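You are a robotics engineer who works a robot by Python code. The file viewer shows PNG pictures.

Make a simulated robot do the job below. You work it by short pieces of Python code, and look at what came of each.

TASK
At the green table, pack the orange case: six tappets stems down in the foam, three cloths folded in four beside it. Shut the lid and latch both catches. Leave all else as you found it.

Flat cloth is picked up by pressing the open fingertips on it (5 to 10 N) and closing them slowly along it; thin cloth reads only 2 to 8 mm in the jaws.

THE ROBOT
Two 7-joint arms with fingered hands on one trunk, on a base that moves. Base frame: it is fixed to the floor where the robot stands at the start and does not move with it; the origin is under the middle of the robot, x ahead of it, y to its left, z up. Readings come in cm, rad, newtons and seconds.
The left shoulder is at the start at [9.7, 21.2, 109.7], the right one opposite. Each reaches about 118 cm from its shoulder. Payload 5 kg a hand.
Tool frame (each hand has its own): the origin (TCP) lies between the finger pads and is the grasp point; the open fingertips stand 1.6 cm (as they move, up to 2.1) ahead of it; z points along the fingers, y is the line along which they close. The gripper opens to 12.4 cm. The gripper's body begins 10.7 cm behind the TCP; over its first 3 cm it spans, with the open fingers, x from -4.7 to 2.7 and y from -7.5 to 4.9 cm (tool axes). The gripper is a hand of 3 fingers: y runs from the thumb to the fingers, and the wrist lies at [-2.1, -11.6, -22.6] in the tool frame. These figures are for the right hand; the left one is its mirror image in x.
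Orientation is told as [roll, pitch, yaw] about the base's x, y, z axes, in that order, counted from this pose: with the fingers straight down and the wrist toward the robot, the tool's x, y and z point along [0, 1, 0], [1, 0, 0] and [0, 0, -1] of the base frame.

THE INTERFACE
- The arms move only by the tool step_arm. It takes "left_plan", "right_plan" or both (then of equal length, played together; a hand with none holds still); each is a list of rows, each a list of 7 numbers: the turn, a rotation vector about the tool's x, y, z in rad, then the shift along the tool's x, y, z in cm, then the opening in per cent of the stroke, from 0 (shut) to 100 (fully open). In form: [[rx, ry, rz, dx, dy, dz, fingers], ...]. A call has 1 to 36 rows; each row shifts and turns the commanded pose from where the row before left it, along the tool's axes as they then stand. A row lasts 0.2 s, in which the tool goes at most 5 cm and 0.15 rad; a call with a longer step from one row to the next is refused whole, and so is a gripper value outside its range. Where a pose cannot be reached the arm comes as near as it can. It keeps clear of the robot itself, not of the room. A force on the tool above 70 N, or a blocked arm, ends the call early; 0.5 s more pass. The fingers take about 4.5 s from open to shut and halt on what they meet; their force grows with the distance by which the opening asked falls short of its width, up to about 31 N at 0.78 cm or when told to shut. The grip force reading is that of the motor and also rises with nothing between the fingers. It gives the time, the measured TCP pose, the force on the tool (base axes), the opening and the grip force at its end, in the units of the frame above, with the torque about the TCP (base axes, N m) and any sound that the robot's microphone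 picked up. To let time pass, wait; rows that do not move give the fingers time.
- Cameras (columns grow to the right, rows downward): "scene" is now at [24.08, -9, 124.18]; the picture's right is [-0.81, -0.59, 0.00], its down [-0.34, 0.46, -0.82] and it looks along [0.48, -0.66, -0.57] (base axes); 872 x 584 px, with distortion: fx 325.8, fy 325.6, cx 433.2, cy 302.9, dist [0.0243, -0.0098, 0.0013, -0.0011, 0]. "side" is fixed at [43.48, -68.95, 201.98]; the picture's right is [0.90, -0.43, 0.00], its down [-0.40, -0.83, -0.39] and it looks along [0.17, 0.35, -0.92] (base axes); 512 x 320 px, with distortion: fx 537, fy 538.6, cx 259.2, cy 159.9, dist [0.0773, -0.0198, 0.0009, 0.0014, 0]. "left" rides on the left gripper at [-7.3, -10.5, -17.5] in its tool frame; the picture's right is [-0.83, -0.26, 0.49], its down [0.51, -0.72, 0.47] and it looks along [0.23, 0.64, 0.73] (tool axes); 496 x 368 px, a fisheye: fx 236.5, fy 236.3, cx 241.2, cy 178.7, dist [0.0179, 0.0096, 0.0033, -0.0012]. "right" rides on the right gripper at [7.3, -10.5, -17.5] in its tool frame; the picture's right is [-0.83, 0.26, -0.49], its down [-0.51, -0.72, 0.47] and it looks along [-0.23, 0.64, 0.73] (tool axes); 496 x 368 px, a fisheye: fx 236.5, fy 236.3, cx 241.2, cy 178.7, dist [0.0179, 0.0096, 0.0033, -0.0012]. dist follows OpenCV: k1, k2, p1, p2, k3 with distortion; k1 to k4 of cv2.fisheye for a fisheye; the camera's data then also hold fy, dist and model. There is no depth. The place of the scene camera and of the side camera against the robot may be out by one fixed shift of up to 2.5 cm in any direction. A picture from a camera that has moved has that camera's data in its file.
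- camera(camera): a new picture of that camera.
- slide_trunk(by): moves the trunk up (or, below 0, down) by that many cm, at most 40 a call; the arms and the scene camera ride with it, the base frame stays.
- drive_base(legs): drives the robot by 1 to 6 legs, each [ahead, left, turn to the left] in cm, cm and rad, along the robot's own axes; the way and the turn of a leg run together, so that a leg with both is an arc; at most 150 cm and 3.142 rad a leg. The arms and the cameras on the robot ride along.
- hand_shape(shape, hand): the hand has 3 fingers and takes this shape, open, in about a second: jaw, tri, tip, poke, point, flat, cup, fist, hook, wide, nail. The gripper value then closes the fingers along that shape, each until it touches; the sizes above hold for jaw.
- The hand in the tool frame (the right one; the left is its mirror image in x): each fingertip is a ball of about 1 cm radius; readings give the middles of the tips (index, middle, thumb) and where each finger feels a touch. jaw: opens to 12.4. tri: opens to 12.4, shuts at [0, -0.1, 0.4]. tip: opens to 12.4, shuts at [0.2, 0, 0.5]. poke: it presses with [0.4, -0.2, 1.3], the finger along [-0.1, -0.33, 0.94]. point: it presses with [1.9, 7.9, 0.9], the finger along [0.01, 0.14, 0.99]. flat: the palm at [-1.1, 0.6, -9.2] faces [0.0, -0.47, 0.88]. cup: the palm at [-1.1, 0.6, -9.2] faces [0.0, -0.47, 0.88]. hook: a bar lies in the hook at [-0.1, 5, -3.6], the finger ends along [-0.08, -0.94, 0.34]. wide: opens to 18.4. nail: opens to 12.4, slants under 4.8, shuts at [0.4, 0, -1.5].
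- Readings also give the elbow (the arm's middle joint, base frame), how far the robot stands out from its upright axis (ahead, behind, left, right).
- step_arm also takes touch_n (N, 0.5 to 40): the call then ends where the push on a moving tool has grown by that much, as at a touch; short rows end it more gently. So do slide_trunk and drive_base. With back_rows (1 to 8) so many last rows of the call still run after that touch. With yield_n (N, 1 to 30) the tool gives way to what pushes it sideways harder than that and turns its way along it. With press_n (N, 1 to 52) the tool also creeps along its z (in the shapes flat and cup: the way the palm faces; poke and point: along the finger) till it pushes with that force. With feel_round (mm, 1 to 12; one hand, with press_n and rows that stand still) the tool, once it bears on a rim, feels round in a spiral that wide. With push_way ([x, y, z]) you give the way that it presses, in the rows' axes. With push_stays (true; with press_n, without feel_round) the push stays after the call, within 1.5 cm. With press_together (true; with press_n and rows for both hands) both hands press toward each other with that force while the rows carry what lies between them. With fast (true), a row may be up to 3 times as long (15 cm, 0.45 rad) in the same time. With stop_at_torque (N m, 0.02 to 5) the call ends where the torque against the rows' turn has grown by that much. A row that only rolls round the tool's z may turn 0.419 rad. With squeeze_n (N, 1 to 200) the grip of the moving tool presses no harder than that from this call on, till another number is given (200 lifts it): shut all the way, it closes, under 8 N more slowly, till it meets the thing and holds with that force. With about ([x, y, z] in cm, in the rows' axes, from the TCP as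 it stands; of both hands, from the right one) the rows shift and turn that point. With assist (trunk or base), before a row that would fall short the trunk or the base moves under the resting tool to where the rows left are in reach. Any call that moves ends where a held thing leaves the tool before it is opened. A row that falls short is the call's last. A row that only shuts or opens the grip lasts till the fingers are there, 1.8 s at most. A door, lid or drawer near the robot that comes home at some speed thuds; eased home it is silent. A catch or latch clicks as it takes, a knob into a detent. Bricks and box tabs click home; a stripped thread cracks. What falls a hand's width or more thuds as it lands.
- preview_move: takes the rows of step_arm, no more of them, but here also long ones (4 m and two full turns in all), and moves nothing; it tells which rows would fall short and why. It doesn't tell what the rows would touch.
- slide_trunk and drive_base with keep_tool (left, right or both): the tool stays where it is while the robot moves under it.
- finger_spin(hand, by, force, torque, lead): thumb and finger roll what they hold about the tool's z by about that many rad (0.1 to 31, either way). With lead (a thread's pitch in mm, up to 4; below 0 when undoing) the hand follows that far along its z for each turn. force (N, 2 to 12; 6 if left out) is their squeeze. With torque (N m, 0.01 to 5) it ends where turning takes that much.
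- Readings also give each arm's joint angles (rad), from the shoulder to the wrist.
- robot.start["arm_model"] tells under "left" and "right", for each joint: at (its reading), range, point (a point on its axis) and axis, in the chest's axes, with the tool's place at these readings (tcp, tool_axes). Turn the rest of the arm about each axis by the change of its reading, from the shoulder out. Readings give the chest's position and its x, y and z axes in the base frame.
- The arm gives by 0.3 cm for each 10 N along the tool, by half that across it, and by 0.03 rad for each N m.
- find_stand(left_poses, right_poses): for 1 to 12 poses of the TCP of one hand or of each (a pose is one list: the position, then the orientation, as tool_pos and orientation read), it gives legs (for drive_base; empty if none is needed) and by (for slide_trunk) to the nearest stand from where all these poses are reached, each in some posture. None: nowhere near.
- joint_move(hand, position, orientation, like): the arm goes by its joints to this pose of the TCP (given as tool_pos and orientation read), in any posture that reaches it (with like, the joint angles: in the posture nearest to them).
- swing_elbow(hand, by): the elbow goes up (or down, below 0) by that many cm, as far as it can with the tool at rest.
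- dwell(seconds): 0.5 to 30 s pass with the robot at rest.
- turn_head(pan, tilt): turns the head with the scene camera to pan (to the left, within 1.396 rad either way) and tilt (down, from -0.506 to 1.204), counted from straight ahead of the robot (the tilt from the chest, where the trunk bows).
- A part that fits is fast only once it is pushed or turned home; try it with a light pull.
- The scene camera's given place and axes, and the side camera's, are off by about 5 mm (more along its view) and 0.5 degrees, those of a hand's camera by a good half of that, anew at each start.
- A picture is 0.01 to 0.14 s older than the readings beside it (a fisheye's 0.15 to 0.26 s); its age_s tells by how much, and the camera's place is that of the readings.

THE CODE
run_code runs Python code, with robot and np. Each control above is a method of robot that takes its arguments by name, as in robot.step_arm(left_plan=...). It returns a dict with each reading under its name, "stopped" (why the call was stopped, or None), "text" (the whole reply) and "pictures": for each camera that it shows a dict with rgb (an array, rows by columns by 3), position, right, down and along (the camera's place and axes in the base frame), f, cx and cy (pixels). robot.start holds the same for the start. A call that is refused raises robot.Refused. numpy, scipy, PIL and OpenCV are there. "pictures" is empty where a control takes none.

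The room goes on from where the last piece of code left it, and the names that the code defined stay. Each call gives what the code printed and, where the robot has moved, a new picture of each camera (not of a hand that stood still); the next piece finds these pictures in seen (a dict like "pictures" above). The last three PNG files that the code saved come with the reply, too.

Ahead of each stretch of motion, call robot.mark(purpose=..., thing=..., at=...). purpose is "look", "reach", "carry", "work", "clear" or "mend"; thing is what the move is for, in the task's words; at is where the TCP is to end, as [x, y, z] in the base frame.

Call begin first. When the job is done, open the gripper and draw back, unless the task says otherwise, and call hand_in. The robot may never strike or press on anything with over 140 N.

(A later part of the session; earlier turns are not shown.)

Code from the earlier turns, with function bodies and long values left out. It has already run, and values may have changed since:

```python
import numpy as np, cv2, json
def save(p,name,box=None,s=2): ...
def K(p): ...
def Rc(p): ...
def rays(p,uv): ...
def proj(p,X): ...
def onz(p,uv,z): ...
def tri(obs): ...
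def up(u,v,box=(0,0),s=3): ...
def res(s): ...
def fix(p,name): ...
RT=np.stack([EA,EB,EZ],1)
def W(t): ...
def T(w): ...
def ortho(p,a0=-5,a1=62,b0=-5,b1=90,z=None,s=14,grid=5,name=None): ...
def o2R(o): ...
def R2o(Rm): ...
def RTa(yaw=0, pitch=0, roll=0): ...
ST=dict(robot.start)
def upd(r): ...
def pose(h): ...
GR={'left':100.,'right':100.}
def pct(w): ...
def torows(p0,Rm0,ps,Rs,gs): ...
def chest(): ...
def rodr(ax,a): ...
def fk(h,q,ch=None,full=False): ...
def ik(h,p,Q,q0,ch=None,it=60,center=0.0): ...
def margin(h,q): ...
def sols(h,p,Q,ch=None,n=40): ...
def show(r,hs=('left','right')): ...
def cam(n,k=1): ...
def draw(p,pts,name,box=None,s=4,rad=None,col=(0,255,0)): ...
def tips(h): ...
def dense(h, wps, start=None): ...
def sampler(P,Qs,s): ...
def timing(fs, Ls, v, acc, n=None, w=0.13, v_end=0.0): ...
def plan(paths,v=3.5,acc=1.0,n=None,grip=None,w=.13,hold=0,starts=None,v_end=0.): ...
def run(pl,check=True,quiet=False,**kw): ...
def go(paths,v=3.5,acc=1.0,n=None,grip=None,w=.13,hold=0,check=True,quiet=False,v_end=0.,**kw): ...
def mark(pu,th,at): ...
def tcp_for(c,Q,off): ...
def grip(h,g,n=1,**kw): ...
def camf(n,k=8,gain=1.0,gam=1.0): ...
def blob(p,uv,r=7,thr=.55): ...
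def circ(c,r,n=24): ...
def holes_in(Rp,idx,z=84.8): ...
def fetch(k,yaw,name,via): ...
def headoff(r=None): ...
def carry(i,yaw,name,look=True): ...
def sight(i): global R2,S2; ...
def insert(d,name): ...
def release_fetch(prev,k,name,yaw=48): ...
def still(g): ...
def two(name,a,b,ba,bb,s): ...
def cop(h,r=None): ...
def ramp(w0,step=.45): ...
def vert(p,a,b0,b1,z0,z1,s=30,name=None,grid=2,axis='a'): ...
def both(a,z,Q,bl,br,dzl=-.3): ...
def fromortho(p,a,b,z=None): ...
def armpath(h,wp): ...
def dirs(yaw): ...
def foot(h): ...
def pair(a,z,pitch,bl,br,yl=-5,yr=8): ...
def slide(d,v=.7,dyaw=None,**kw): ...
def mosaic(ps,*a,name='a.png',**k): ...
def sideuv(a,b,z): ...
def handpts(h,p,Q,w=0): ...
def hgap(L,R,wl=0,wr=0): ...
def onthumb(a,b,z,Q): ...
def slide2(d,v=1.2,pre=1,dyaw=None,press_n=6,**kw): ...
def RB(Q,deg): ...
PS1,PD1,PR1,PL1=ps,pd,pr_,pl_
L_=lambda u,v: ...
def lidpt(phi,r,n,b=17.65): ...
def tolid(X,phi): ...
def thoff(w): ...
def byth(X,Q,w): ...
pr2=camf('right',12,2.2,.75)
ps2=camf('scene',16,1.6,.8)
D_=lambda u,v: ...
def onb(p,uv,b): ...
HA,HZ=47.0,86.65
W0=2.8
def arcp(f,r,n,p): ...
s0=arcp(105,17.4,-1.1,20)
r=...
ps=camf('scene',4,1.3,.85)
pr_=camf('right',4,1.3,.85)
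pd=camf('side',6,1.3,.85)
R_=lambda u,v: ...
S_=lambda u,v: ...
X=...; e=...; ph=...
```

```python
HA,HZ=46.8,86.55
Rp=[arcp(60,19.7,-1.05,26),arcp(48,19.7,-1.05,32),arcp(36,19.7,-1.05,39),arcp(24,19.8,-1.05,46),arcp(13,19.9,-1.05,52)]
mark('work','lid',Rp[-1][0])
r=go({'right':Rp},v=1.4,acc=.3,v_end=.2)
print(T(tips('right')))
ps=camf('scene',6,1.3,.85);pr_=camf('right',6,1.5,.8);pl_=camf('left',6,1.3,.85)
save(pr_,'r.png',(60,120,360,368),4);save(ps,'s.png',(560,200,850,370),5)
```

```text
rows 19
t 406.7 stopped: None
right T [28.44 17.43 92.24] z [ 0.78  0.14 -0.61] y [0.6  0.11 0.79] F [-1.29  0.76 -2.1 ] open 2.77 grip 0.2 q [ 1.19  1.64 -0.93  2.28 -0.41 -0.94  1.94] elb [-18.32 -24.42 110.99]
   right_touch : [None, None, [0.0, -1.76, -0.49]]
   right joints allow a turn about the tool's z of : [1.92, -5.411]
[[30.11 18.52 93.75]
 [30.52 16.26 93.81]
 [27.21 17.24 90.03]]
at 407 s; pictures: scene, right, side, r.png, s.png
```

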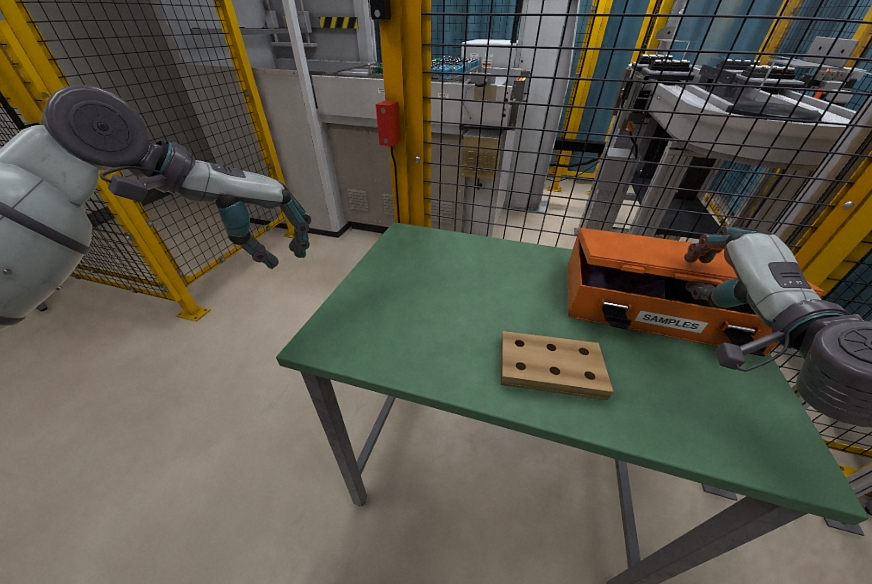

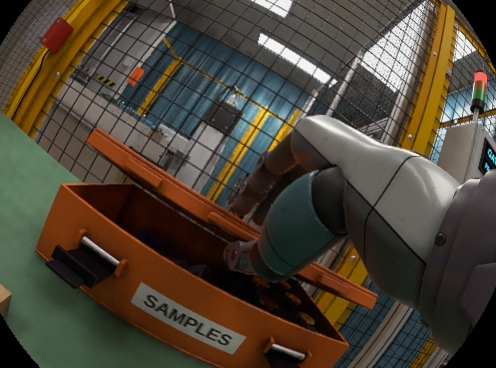

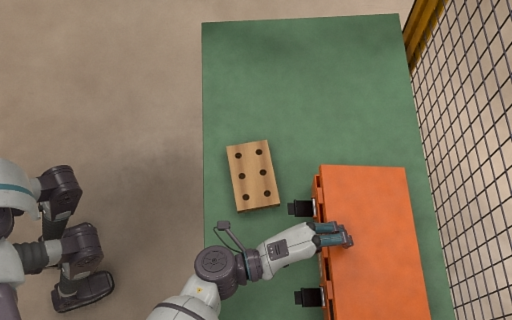

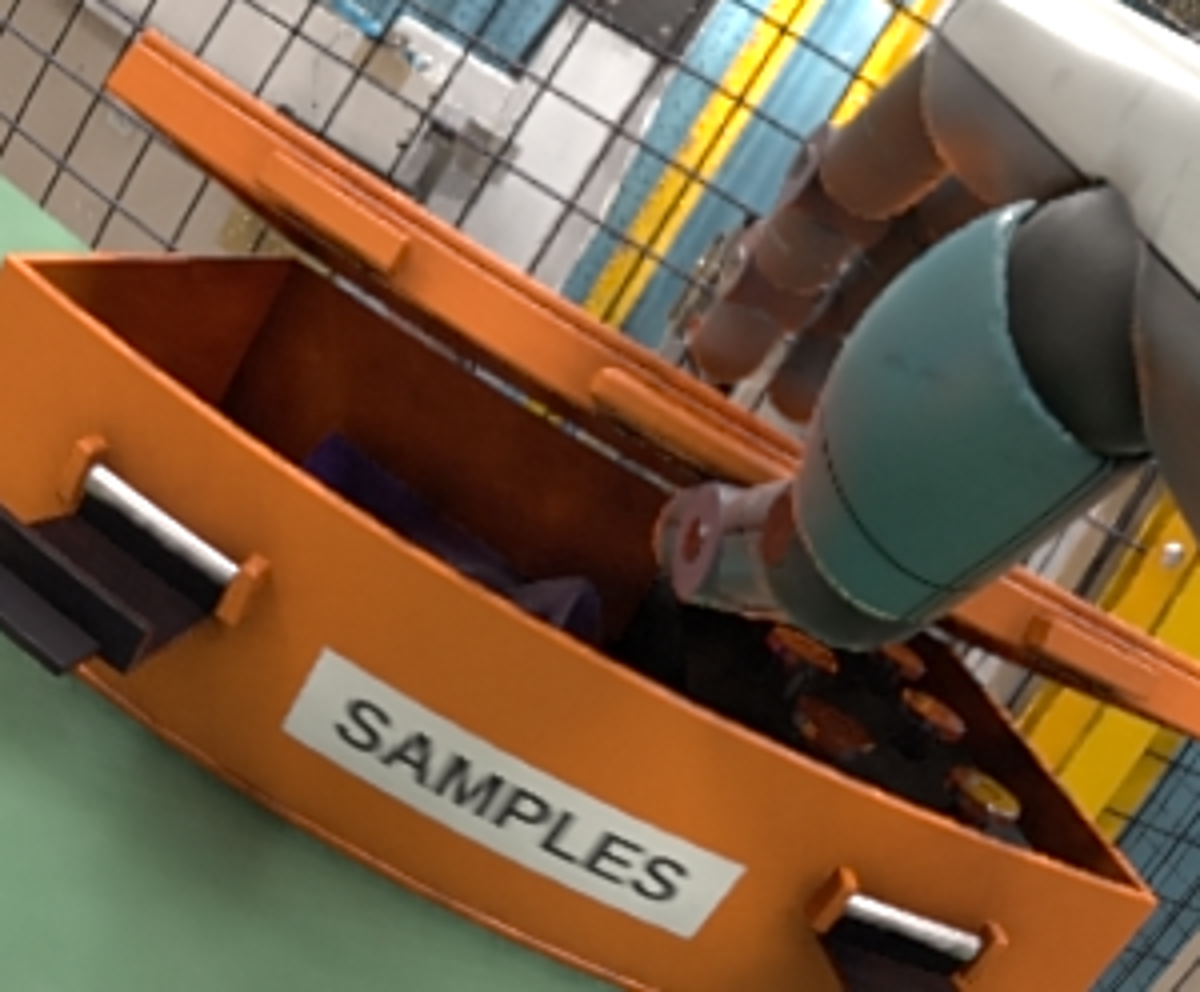

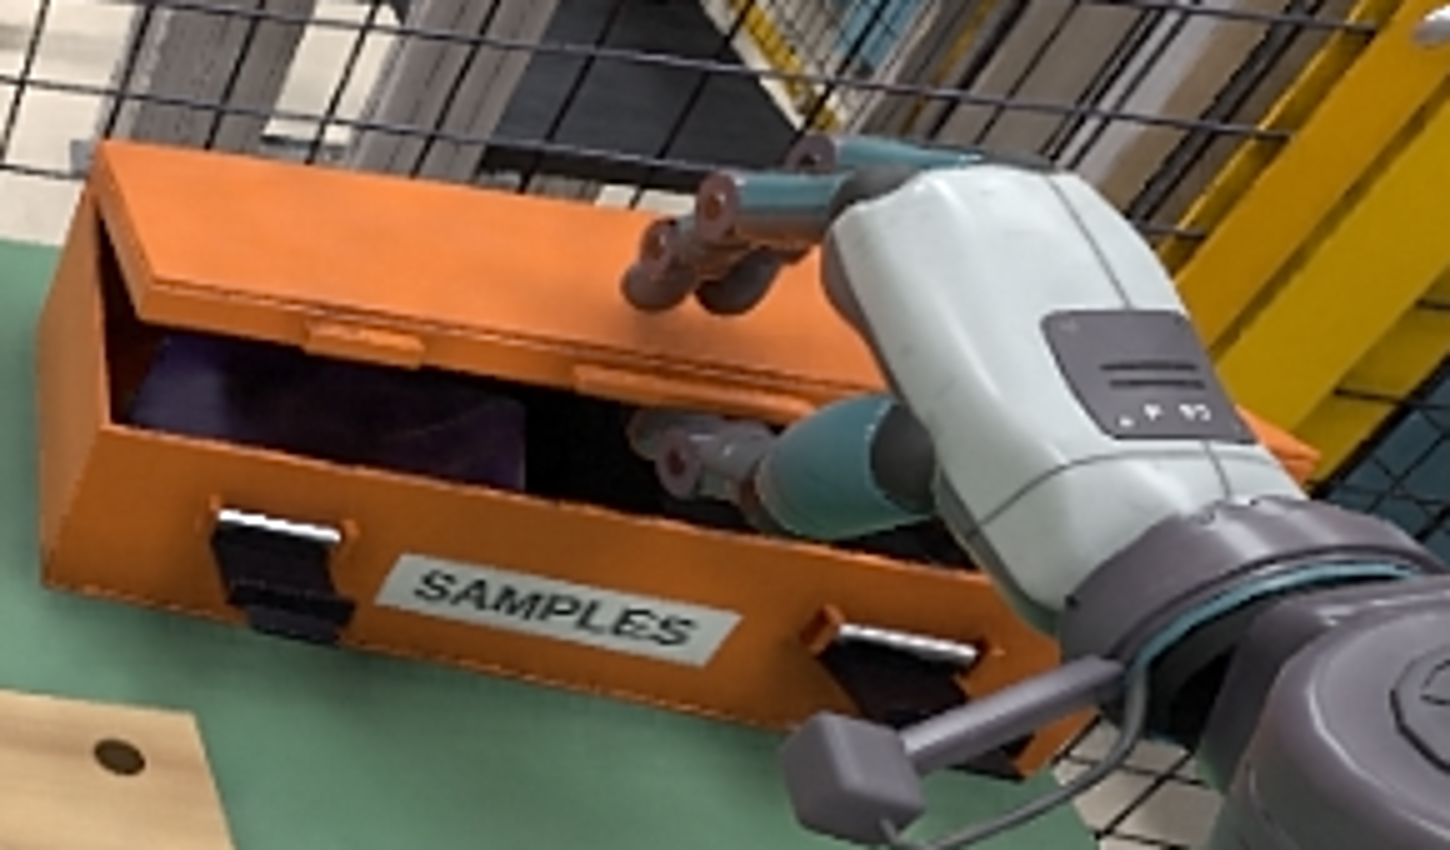

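```python
def tp(a,z,p): return byth([a,17.2,z],RTa(10,p),W0)
Rp=[tp(26.4,89.45,53),tp(25.5,88.6,55),tp(25.25,87.5,55),tp(25.25,86.5,55),tp(25.25,85.2,55)]
mark('work','lid',tp(25.25,85.7,55)[0])
r=go({'right':Rp},v=.4,acc=.3,touch_n=6)
print(T(tips('right')));print(r['text'][-400:])
ps=camf('scene',6,1.3,.85);pr_=camf('right',6,1.5,.8)
save(pr_,'r.png',(20,120,360,368),4);save(ps,'s.png',(560,200,850,370),5)
```

```text
rows 16
t 410.4 stopped: None
right T [26.37 17.45 87.68] z [ 0.81  0.15 -0.57] y [0.56 0.1  0.82] F [-0.98  1.32  3.3 ] open 2.95 grip 0.2 q [ 1.12  1.61 -1.    2.28 -0.62 -1.04  2.07] elb [-17.78 -24.18 109.39]
   right_touch : [[0.82, 1.79, 1.06], [-1.53, 1.99, 1.29], None]
   right joints allow a turn about the tool's z of : [1.92, -4.712]
   heard : thud
[[27.97 18.57 89.36]
 [28.42 16.3  89.44]
 [25.3  17.26 85.6 ]]
, 2.07]
right_elbow: [11.99, -69.09, 109.39]
right joints allow a turn about the tool's z of: [1.92, -4.712]
trunk travel left (down, up): [-28.5, 27.9]
robot x, y, heading: [0.17, -0.06, 0.001]
stands out: [87.0, 30.0, 65.0, 77.0]
chest position: [8.08, 0.04, 110.77]
chest axes: [[0.8124, 0.0, -0.5831], [-0.0002, 1.0, -0.0002], [0.5831, 0.0003, 0.8124]]
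head pan, tilt: [-0.101, 0.702]
heard: thud
at 410 s; pictures: scene, right, side, r.png, s.png
```

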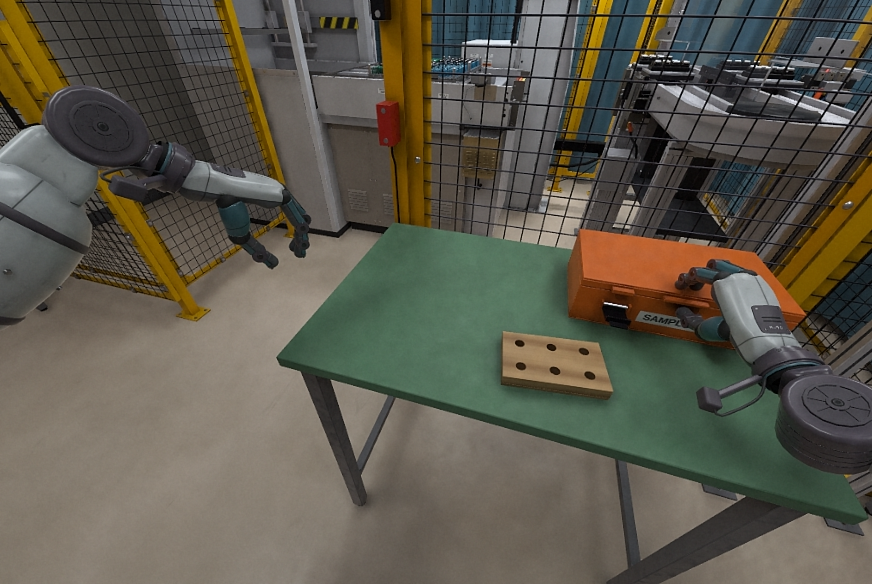

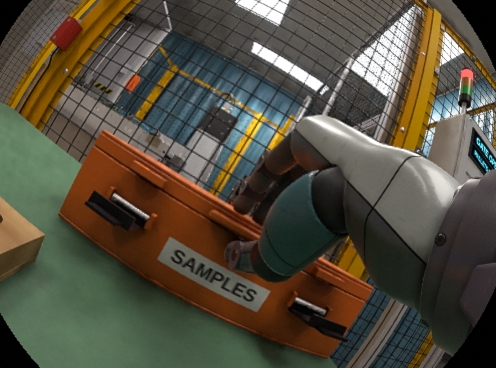

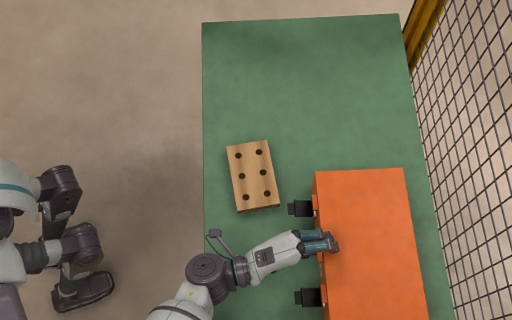

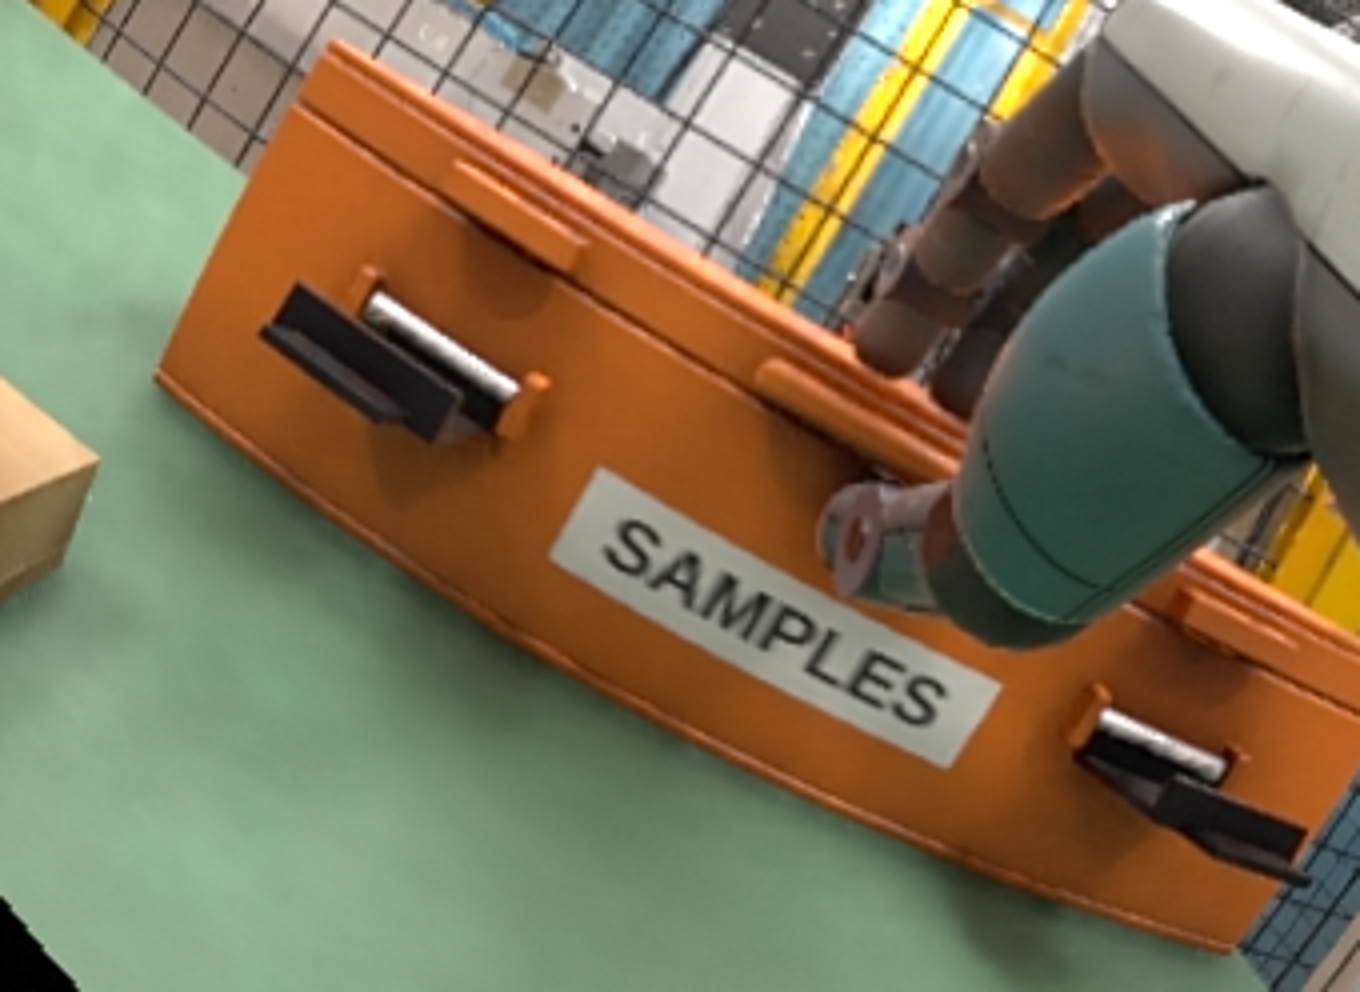

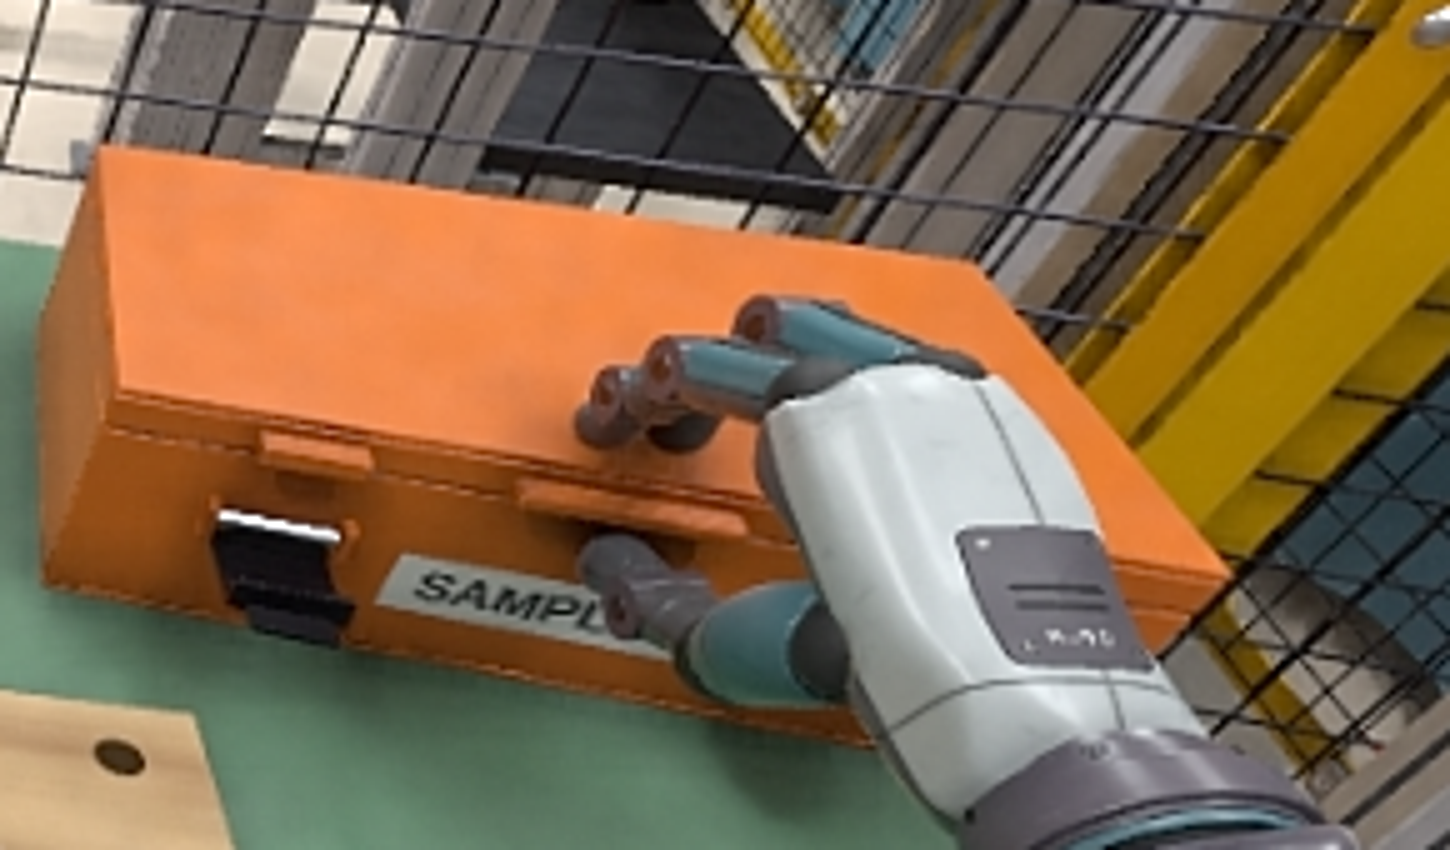

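```python
PR2=camf('right',12,2.4,.7);PS2=camf('scene',12,1.6,.7);PD2=camf('side',12,1.3,.85)
two('r.png',PR2,PR2,(75,180,165,240),(280,285,360,350),9)
def cube(X,Q,w):
    P,rr=handpts('left',X,Q,w);return P,rr
for yaw,pit,w in [(-20,55,8.5),(-15,48,9.5),(-10,48,9.5)]:
    S=byth([20.9,27.8,82.2],RTa(yaw,pit),w);E=byth([24.3,27.8,88.5],RTa(yaw,pit),w)
    R=(T(pose('right')[0]),pose('right')[1])
    print(yaw,pit,w,hgap(S,R,w,2.9),hgap(E,R,w,2.9));P,rr=cube(*S,w);print(' fingertip',P[0],'min z',(P[:,2]-rr).min())
    armpath('left',[([10,60,97],RTa(-28,28)),([14,36,92],RTa(yaw,pit-5)),S,E])
```

```text
-20 55 8.5 (np.float64(2.61), array([ 0.87, 27.32, 88.43]), array([ 3.95, 20.86, 89.25])) (np.float64(3.88), array([ 4.27, 27.32, 94.73]), array([ 3.95, 20.86, 89.25]))
 fingertip [26.47 24.92 90.84] min z 81.21801454476041
[10 60 97] [ 1.59  0.72 -0.8   2.18  0.99 -1.01  0.36] 0.0 elb [-35.93  97.99  90.16] wrist [ -7.37  71.65 111.48]
[14 36 92] [ 1.28  0.22 -1.    2.18 -0.06 -0.94  0.69] 0.0 elb [-29.39  77.12  73.38] wrist [-8.51 46.47 97.62]
[23.53 26.84 86.83] [ 1.23  0.   -1.03  1.82 -0.3  -0.68  0.75] 0.0 elb [-26.83  66.58  71.37] wrist [ 0.66 37.44 90.28]
[26.93 26.84 93.13] [ 1.36 -0.04 -1.01  1.78 -0.19 -0.74  0.73] 0.0 elb [-21.8   66.68  75.61] wrist [ 4.06 37.44 96.58]
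-15 48 9.5 (np.float64(0.46), array([ 2.18, 25.26, 91.03]), array([ 3.95, 20.86, 89.25])) (np.float64(4.74), array([ 5.58, 25.26, 97.33]), array([ 3.95, 20.86, 89.25]))
 fingertip [28.32 24.98 90.76] min z 81.21039201701952
[10 60 97] [ 1.59  0.72 -0.8   2.18  0.99 -1.01  0.36] 0.0 elb [-35.93  97.99  90.16] wrist [ -7.37  71.65 111.48]
[14 36 92] [ 1.39  0.2  -1.06  2.18 -0.03 -1.17  0.78] 0.001 elb [-25.48  77.4   76.61] wrist [ -8.49  44.24 100.59]
[24.45 26.85 86.83] [ 1.36 -0.   -1.12  1.81 -0.27 -0.91  0.86] 0.0 elb [-22.51  67.95  75.27] wrist [ 1.33 35.25 93.31]
[27.85 26.85 93.13] [ 1.47 -0.05 -1.07  1.75 -0.16 -0.95  0.82] 0.0 elb [-18.32  67.34  79.55] wrist [ 4.73 35.25 99.61]
-10 48 9.5 (np.float64(-0.99), array([ 2.47, 23.64, 91.03]), array([ 3.95, 20.86, 89.25])) (np.float64(4.15), array([ 5.87, 23.64, 97.33]), array([ 3.95, 20.86, 89.25]))
 fingertip [28.54 25.64 90.76] min z 81.21039201701952
[10 60 97] [ 1.59  0.72 -0.8   2.18  0.99 -1.01  0.36] 0.0 elb [-35.93  97.99  90.16] wrist [ -7.37  71.65 111.48]
[14 36 92] [ 1.39  0.17 -1.09  2.18 -0.13 -1.26  0.83] 0.0 elb [-24.71  76.01  76.52] wrist [ -9.12  42.24 100.6 ]
[24.52 27.16 86.83] [ 1.37 -0.02 -1.15  1.8  -0.35 -1.01  0.94] 0.0 elb [-21.86  67.31  75.71] wrist [ 0.76 33.52 93.31]
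[27.92 27.16 93.13] [ 1.48 -0.07 -1.1   1.75 -0.25 -1.03  0.89] 0.0 elb [-17.89  66.47  79.82] wrist [ 4.16 33.52 99.61]
at 410 s; pictures: r.png
```

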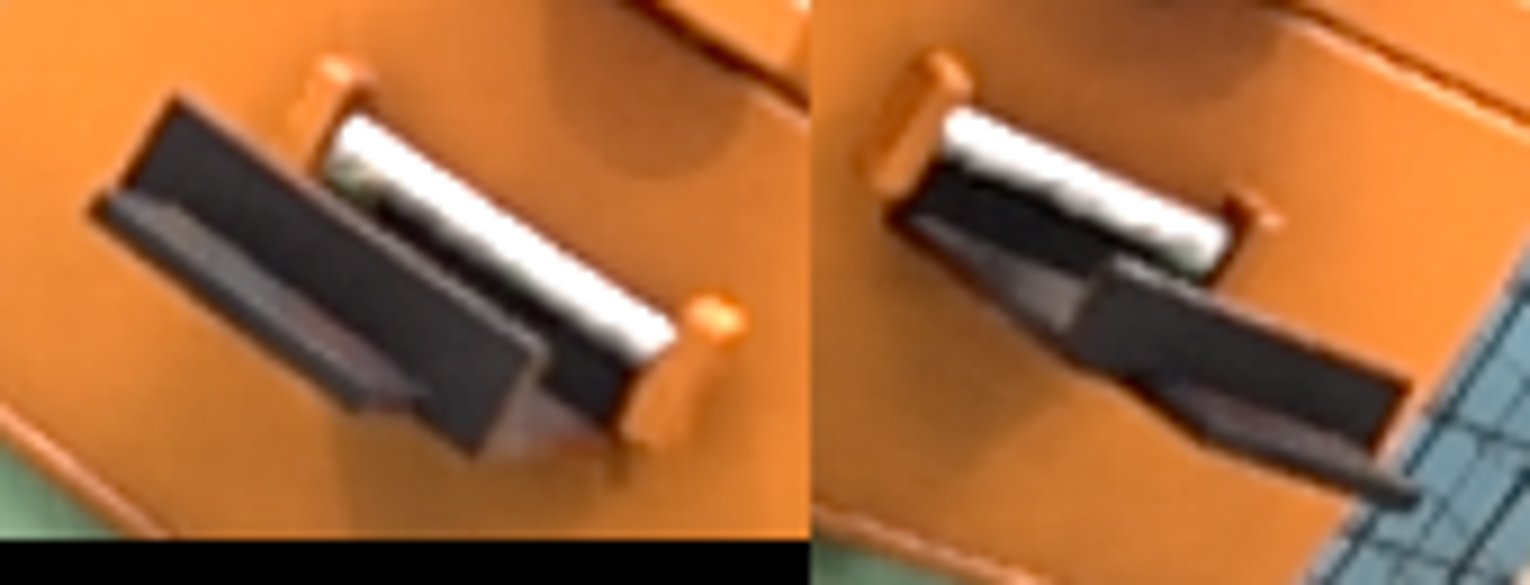

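```python
A_=lambda u,v:(PR2,up(u,v,(75,180),9));B_=lambda u,v:(PR2,up(u-810,v,(280,285),9));D_=lambda u,v:(PD1,up(u,v,(280,190),16));R_=lambda u,v:(PR1,up(u,v,(0,130),5))
for n,o in dict(LtipL=[A_(100,203),D_(118,208),R_(590,110)],LtipR=[A_(355,405),D_(133,395),R_(528,183)],LhookL=[A_(175,95),D_(238,148),R_(658,120)],LpinL=[A_(345,140),D_(535,135),R_(790,212)],
   RtipL=[B_(1200,438),R_(72,808)],RtipR=[B_(1418,497),R_(5,918)],RpinL=[B_(950,130),R_(362,955)],RpinR=[B_(1218,255),R_(278,1155)]).items():
    X,e=tri(o);print(n,T(X),np.round(np.abs(e).max(),1))
for yaw,pit,w in [(-28,50,9.3),(-32,50,9.3),(-28,54,9)]:
    S=byth([20.9,27.8,82.2],RTa(yaw,pit),w);E=byth([24.3,27.8,88.5],RTa(yaw,pit),w)
    R=(T(pose('right')[0]),pose('right')[1])
    print(yaw,pit,w,hgap(S,R,w,2.9),hgap(E,R,w,2.9));P,rr=cube(*S,w);print(' fingertip',P[0],P[35],'min z',(P[:,2]-rr).min())
    armpath('left',[([10,60,97],RTa(-28,28)),([15,38,92],RTa(yaw,pit-5)),S,E])
# block corner
print([T(onz(PD2,np.array([uv],float),80.7)) for uv in [(279.5,204.5),(237,211),(267,140.5),(226.5,146)]])
```

```text
LtipL [20.23 28.93 83.96] 1.3
LtipR [20.22 26.17 83.79] 0.4
LhookL [21.97 29.54 84.5 ] 0.1
LpinL [26.25 29.62 84.01] 0.6
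RtipL [19.97  8.91 83.59] 0.1
RtipR [19.88  6.46 83.73] 1.1
RpinL [25.94  9.46 83.79] 0.2
RpinR [25.99  5.41 83.62] 0.7
-28 50 9.3 (np.float64(2.92), array([26.98, 23.64, 91.2 ]), array([27.17, 18.5 , 91.52])) (np.float64(5.62), array([30.52, 23.59, 97.18]), array([25.57, 18.3 , 94.03]))
 fingertip [27.12 23.59 90.88] [28.24 25.71 90.88] min z 81.21259071776849
[10 60 97] [ 1.59  0.72 -0.8   2.18  0.99 -1.01  0.36] 0.0 elb [-35.93  97.99  90.16] wrist [ -7.37  71.65 111.48]
[15 38 92] [ 1.38  0.31 -0.97  2.14  0.27 -0.87  0.57] 0.0 elb [-28.1   81.85  77.28] wrist [-5.31 51.21 99.76]
[23.95 26.18 86.87] [ 1.32  0.03 -1.03  1.8   0.02 -0.66  0.58] 0.0 elb [-24.24  69.27  74.11] wrist [ 3.12 39.67 92.5 ]
[27.35 26.18 93.17] [ 1.45 -0.01 -1.01  1.74  0.12 -0.71  0.58] 0.0 elb [-19.63  69.21  78.63] wrist [ 6.52 39.67 98.8 ]
-32 50 9.3 (np.float64(2.52), array([26.81, 23.16, 90.88]), array([27.17, 18.5 , 91.52])) (np.float64(5.14), array([30.21, 23.16, 97.18]), array([25.57, 18.3 , 94.03]))
 fingertip [26.81 23.16 90.88] [28.08 25.2  90.88] min z 81.21259071776849
[10 60 97] [ 1.59  0.72 -0.8   2.18  0.99 -1.01  0.36] 0.0 elb [-35.93  97.99  90.16] wrist [ -7.37  71.65 111.48]
[15 38 92] [ 1.4   0.33 -0.96  2.12  0.39 -0.81  0.5 ] 0.001 elb [-28.22  82.93  78.  ] wrist [-4.35 52.61 99.76]
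[23.83 25.97 86.87] [ 1.34  0.05 -1.03  1.78  0.15 -0.61  0.49] 0.0 elb [-24.    70.21  74.63] wrist [ 3.99 40.88 92.5 ]
[27.23 25.97 93.17] [ 1.47  0.01 -1.01  1.73  0.24 -0.65  0.49] 0.0 elb [-19.45  70.18  79.19] wrist [ 7.39 40.88 98.8 ]
-28 54 9 (np.float64(3.33), array([26.41, 23.96, 91.14]), array([27.17, 18.5 , 91.52])) (np.float64(5.56), array([29.81, 23.96, 97.44]), array([25.25, 18.25, 94.53]))
 fingertip [26.41 23.96 91.14] [27.54 26.08 91.14] min z 81.21693943962704
[10 60 97] [ 1.59  0.72 -0.8   2.18  0.99 -1.01  0.36] 0.0 elb [-35.93  97.99  90.16] wrist [ -7.37  71.65 111.48]
[15 38 92] [ 1.33  0.3  -0.95  2.14  0.22 -0.79  0.57] 0.0 elb [-29.72  81.09  75.49] wrist [-5.74 51.44 98.06]
[23.58 26.38 86.98] [ 1.26  0.03 -1.    1.8  -0.03 -0.58  0.57] 0.0 elb [-26.16  68.28  72.28] wrist [ 2.46 40.02 90.87]
[26.98 26.38 93.28] [ 1.39 -0.01 -0.98  1.76  0.06 -0.64  0.57] 0.0 elb [-21.24  68.45  76.66] wrist [ 5.85 40.02 97.17]
[array([[18.65, 29.55, 80.7 ]]), array([[ 8.52, 28.45, 80.7 ]]), array([[16.62, 46.36, 80.7 ]]), array([[ 6.48, 45.36, 80.7 ]])]
at 410 s; pictures: none, as the robot has not moved
```

```python
p,Q=pose('right');dn=[float(x) for x in Q.T@np.array([0,0,-1.])]
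mark('work','lid: hold it down',T(p))
r=robot.step_arm(right_plan=[still(GR['right'])]*4,press_n=13,push_way=dn,push_stays=True);show(r,['right'])
WL=9.3;QL=RTa(-27,50)
def lt(a,z,b=27.35): return byth([a,b,z],QL,WL)
Lp=[([10.5,64,96],RTa(-31,26)),([14.5,41,94],RTa(-28,44)),lt(17.0,85.8,28.6),lt(18.4,83.2,27.6)]
pl=plan({'left':Lp},v=3.4,acc=.7,grip={'left':lambda u:pct(2.6+(WL-2.6)*min(1,u/.7))})
mark('reach','left catch',Lp[-1][0])
r=run(pl);print(T(tips('left')),ST['left_fingertips'],ST['right_ft_force'])
ps=camf('scene',6,1.4,.8);pr_=camf('right',6,1.8,.75);pl_=camf('left',6,1.8,.75)
save(pr_,'r.png',(0,120,200,300),5);save(pl_,'l.png',(170,150,400,340),5)
```

```text
t 411.8 stopped: None
right T [26.27 17.45 87.59] z [ 0.81  0.14 -0.56] y [0.55 0.1  0.83] F [-0.56  1.61 11.9 ] open 3.03 grip 0.1 q [ 1.11  1.6  -1.01  2.27 -0.64 -1.05  2.08] elb [-17.66 -24.14 109.19]
   left_mean force : [-0.21, 0.12, -0.27]
   right_mean force : [-0.78, 1.32, 9.34]
   right_still pressing with : 13
   right_touch : [[0.8, 1.82, 0.92], [-1.69, 2.29, 1.58], None]
   right joints allow a turn about the tool's z of : [1.92, -1.222]
rows 24
t 417.8 stopped: None
left T [21.69 26.03 87.71] z [ 0.69 -0.35 -0.64] y [ 0.57 -0.29  0.77] F [ 0.28  0.12 -0.2 ] open 9.32 grip 0.1 q [ 1.24 -0.   -0.98  1.86  0.02 -0.72  0.49] elb [-26.39  66.79  71.62]
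   right_still pressing with : 13
   right_touch : [[0.96, 1.75, 0.93], [-1.41, 2.02, 1.53], None]
   left joints allow a turn about the tool's z of : [2.269, -2.094]
[[24.84 23.41 91.71]
 [25.85 25.6  91.67]
 [18.66 27.69 83.02]] [[-0.9, 5.63, 0.5], [1.51, 5.54, 0.46], [0.11, -5.82, 0.35]] [2.7, 0.4, 12.9]
at 418 s; pictures: scene, left, side, r.png, l.png
```

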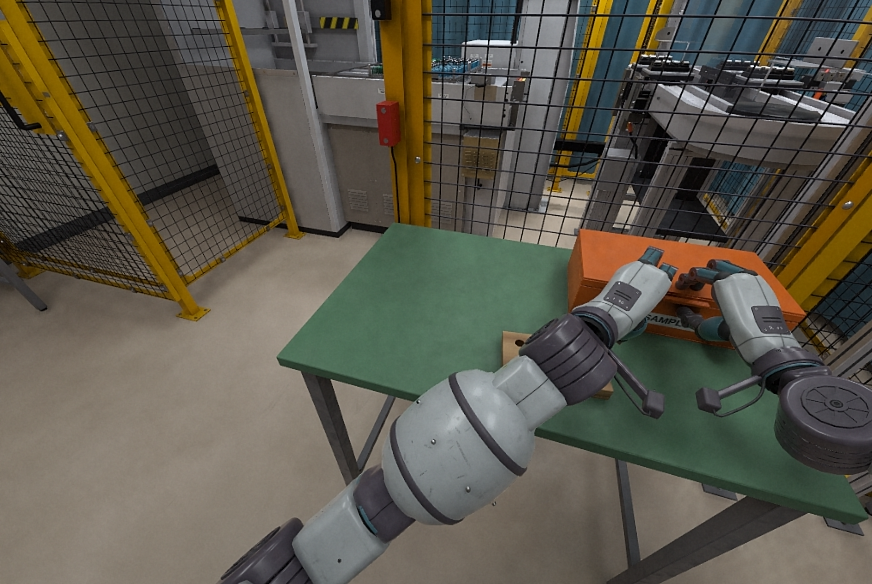

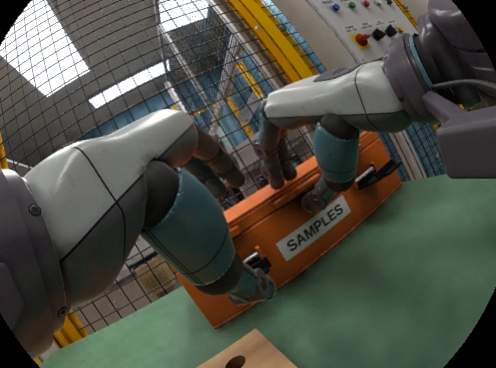

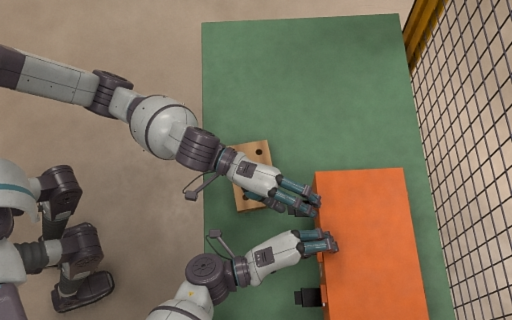

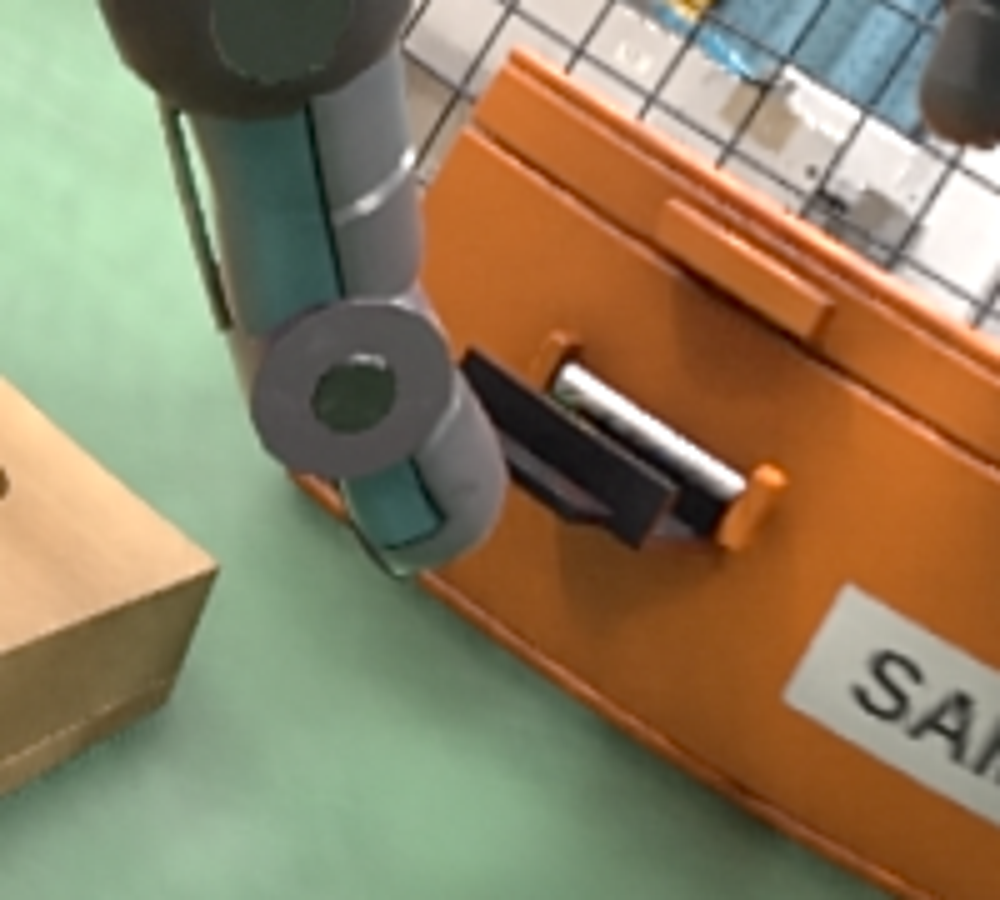

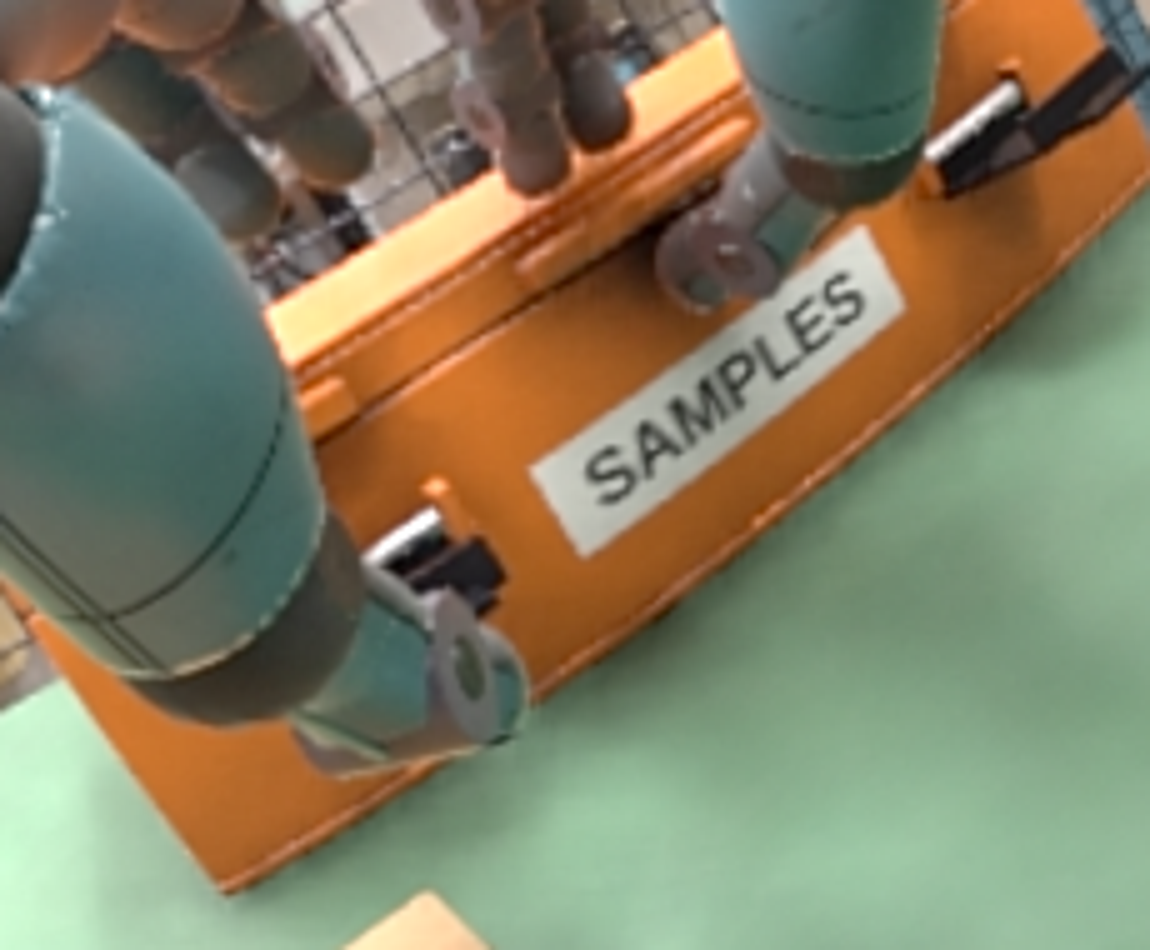

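```python
print(proj(pr_,tips('left')[2:3]),up(435,500,(0,120),5))
def catchpt(pa,pz,e,rho=5.0,o=2.05):
    e=np.radians(e);return pa-rho*np.cos(e)-o*np.sin(e),pz+rho*np.sin(e)-o*np.cos(e)
off=lambda w:np.array([0.1,-1.15-w/2,.35])
def lt(a,z,b=27.45): return (tcp_for([a,b,z],QL,off(WL)),QL)
Lp=[lt(19.3,82.35),lt(20.6,82.3)]+[lt(*catchpt(26.2,83.8,e,rho)) for e,rho in [(18,5.1),(32,5.1),(48,5.0),(62,4.9),(72,4.8)]]
mark('work','left catch',Lp[-1][0])
r=go({'left':Lp},v=.5,acc=.4,touch_n=9,v_end=.2);print(T(tips('left'))[2],ST['right_ft_force'])
pr_=camf('right',6,1.8,.75);pl_=camf('left',6,1.8,.75)
save(pr_,'r.png',(20,90,220,270),5);save(pl_,'l.png',(170,150,400,340),5)
```

```text
[[ 80.4  223.62]] (86.6, 219.6)
rows 18
t 421.8 stopped: None
left T [25.88 25.78 92.38] z [ 0.69 -0.35 -0.64] y [ 0.57 -0.29  0.77] F [-0.39  0.16 -0.6 ] open 9.59 grip 0.1 q [ 1.39 -0.02 -0.99  1.78  0.07 -0.74  0.56] elb [-21.    67.84  76.63]
   left_touch : [None, None, [0.46, -5.11, 0.92]]
   right_still pressing with : 13
   right_touch : [[0.9, 1.69, 1.0], [-1.54, 2.05, 1.51], None]
   left joints allow a turn about the tool's z of : [2.269, -2.269]
[22.91 27.33 87.76] [1.8, 1.5, 12.5]
at 422 s; pictures: scene, left, side, r.png, l.png
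```

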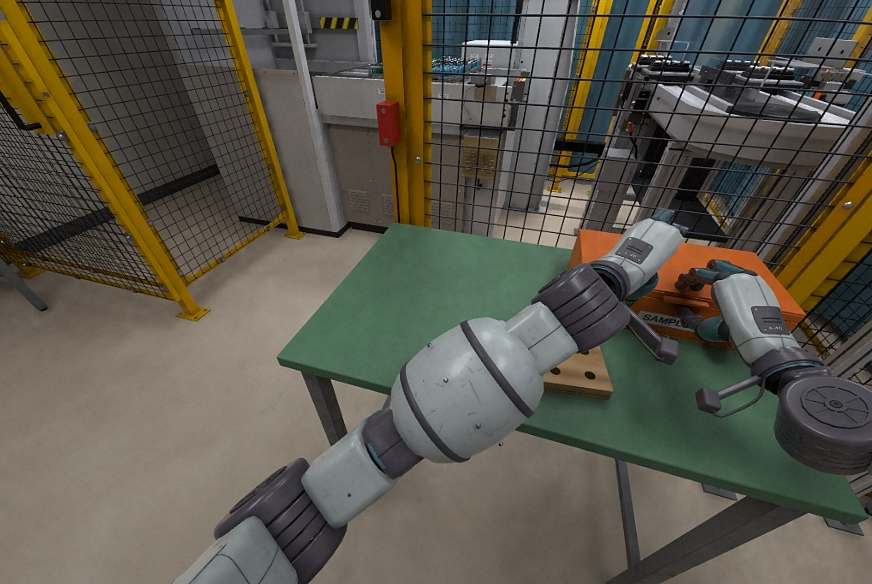

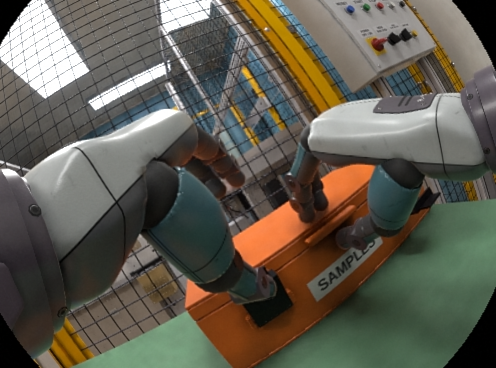

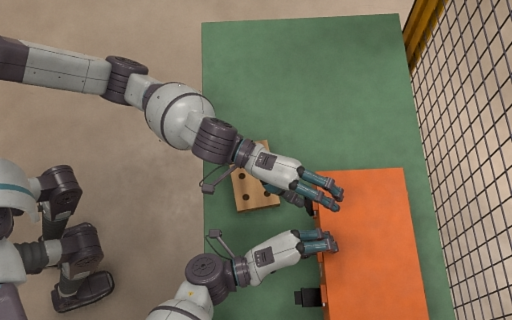

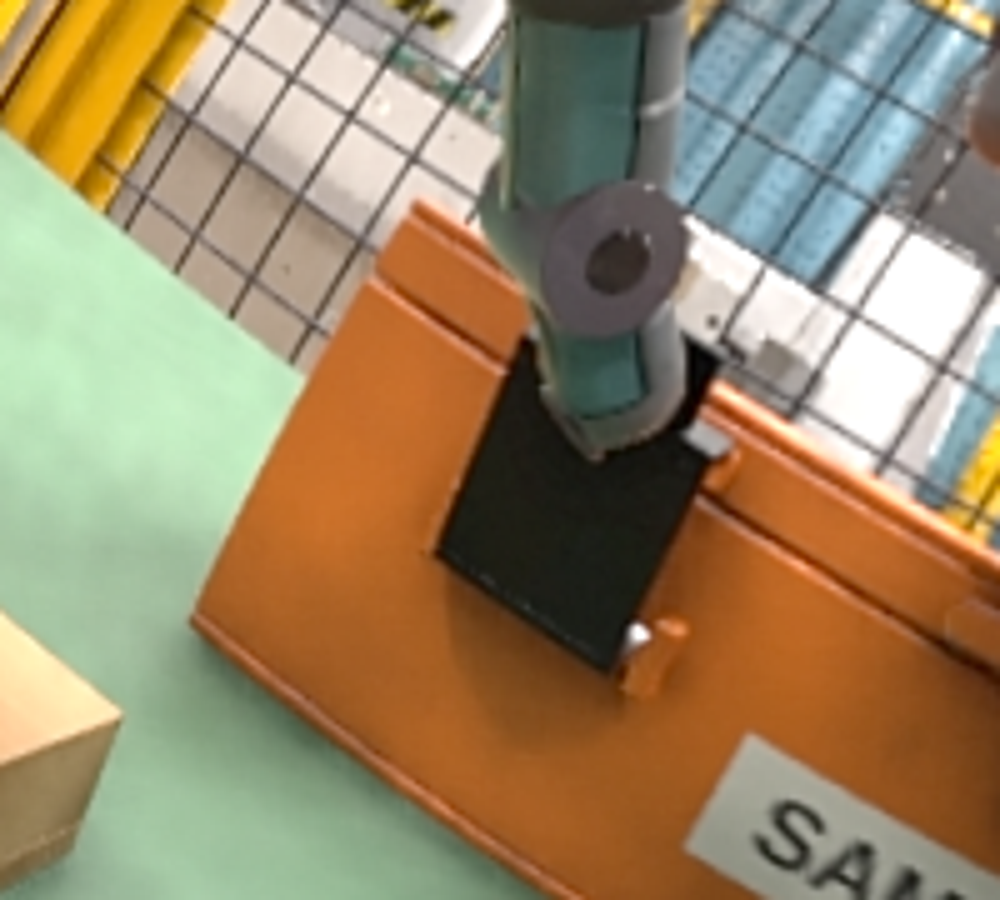

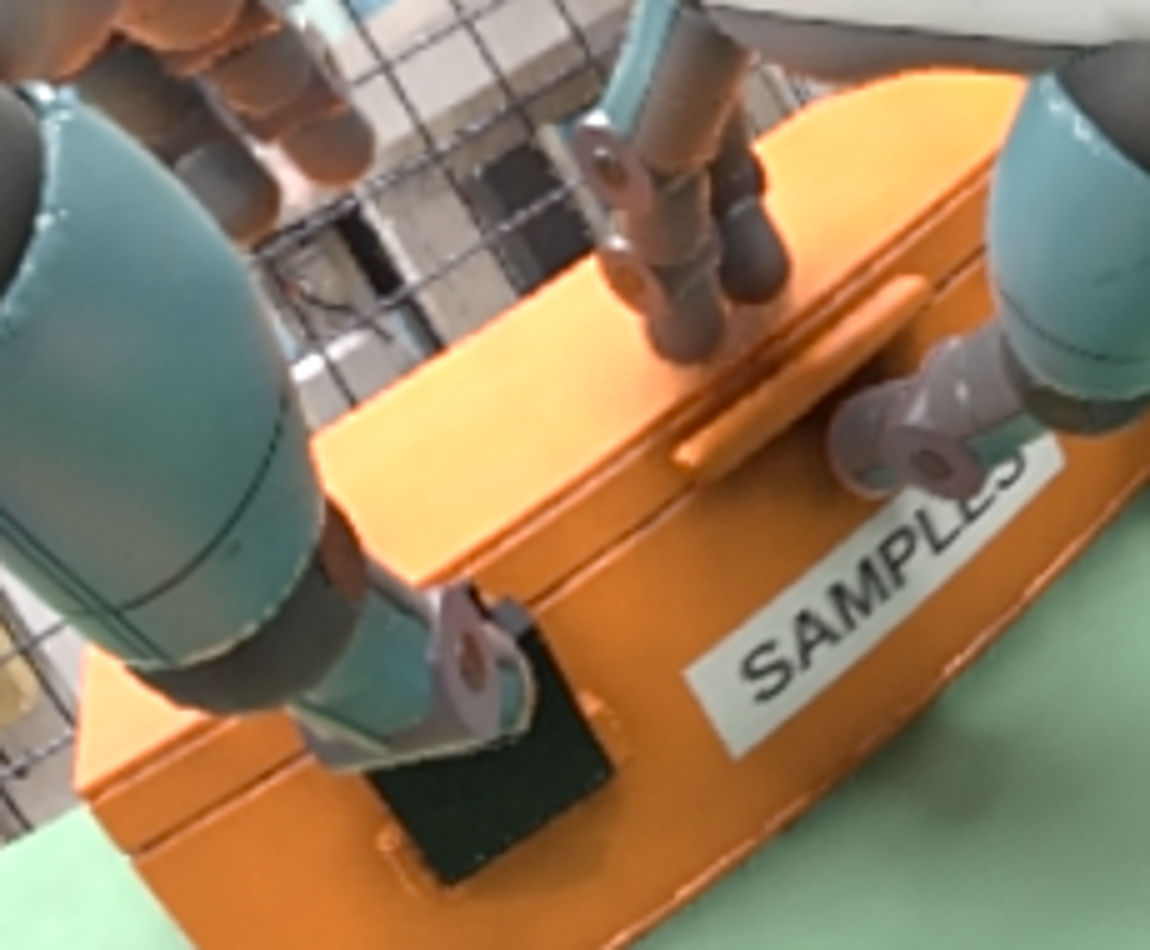

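```python
Lp=[lt(23.6,88.3),lt(24.2,88.5),lt(25.2,88.5)]
mark('work','left catch',lt(24.4,88.5)[0])
r=go({'left':Lp},v=.22,acc=.3,touch_n=16);print(T(tips('left'))[2],RT.T@np.array(ST['right_ft_force']))
pr_=camf('right',6,1.8,.75);pl_=camf('left',6,1.8,.75)
save(pr_,'r.png',(20,90,220,270),5);save(pl_,'l.png',(170,150,400,340),5)
```

```text
rows 13
t 424.9 stopped: None
left T [27.87 25.74 93.3 ] z [ 0.67 -0.34 -0.66] y [ 0.59 -0.29  0.75] F [-10.12   0.88  -0.3 ] open 9.39 grip 0.1 q [ 1.48 -0.02 -1.03  1.72  0.1  -0.74  0.62] elb [-18.62  68.94  79.6 ]
   left_touch : [None, None, [0.19, -5.77, 0.77]]
   right_still pressing with : 13
   right_touch : [[0.92, 1.64, 1.0], [-1.55, 2.09, 1.48], None]
   left joints allow a turn about the tool's z of : [5.585, -2.618]
   heard : click
[24.26 27.23 88.46] [ 2.28  1.81 12.8 ]
at 425 s; pictures: scene, left, side, r.png, l.png
```

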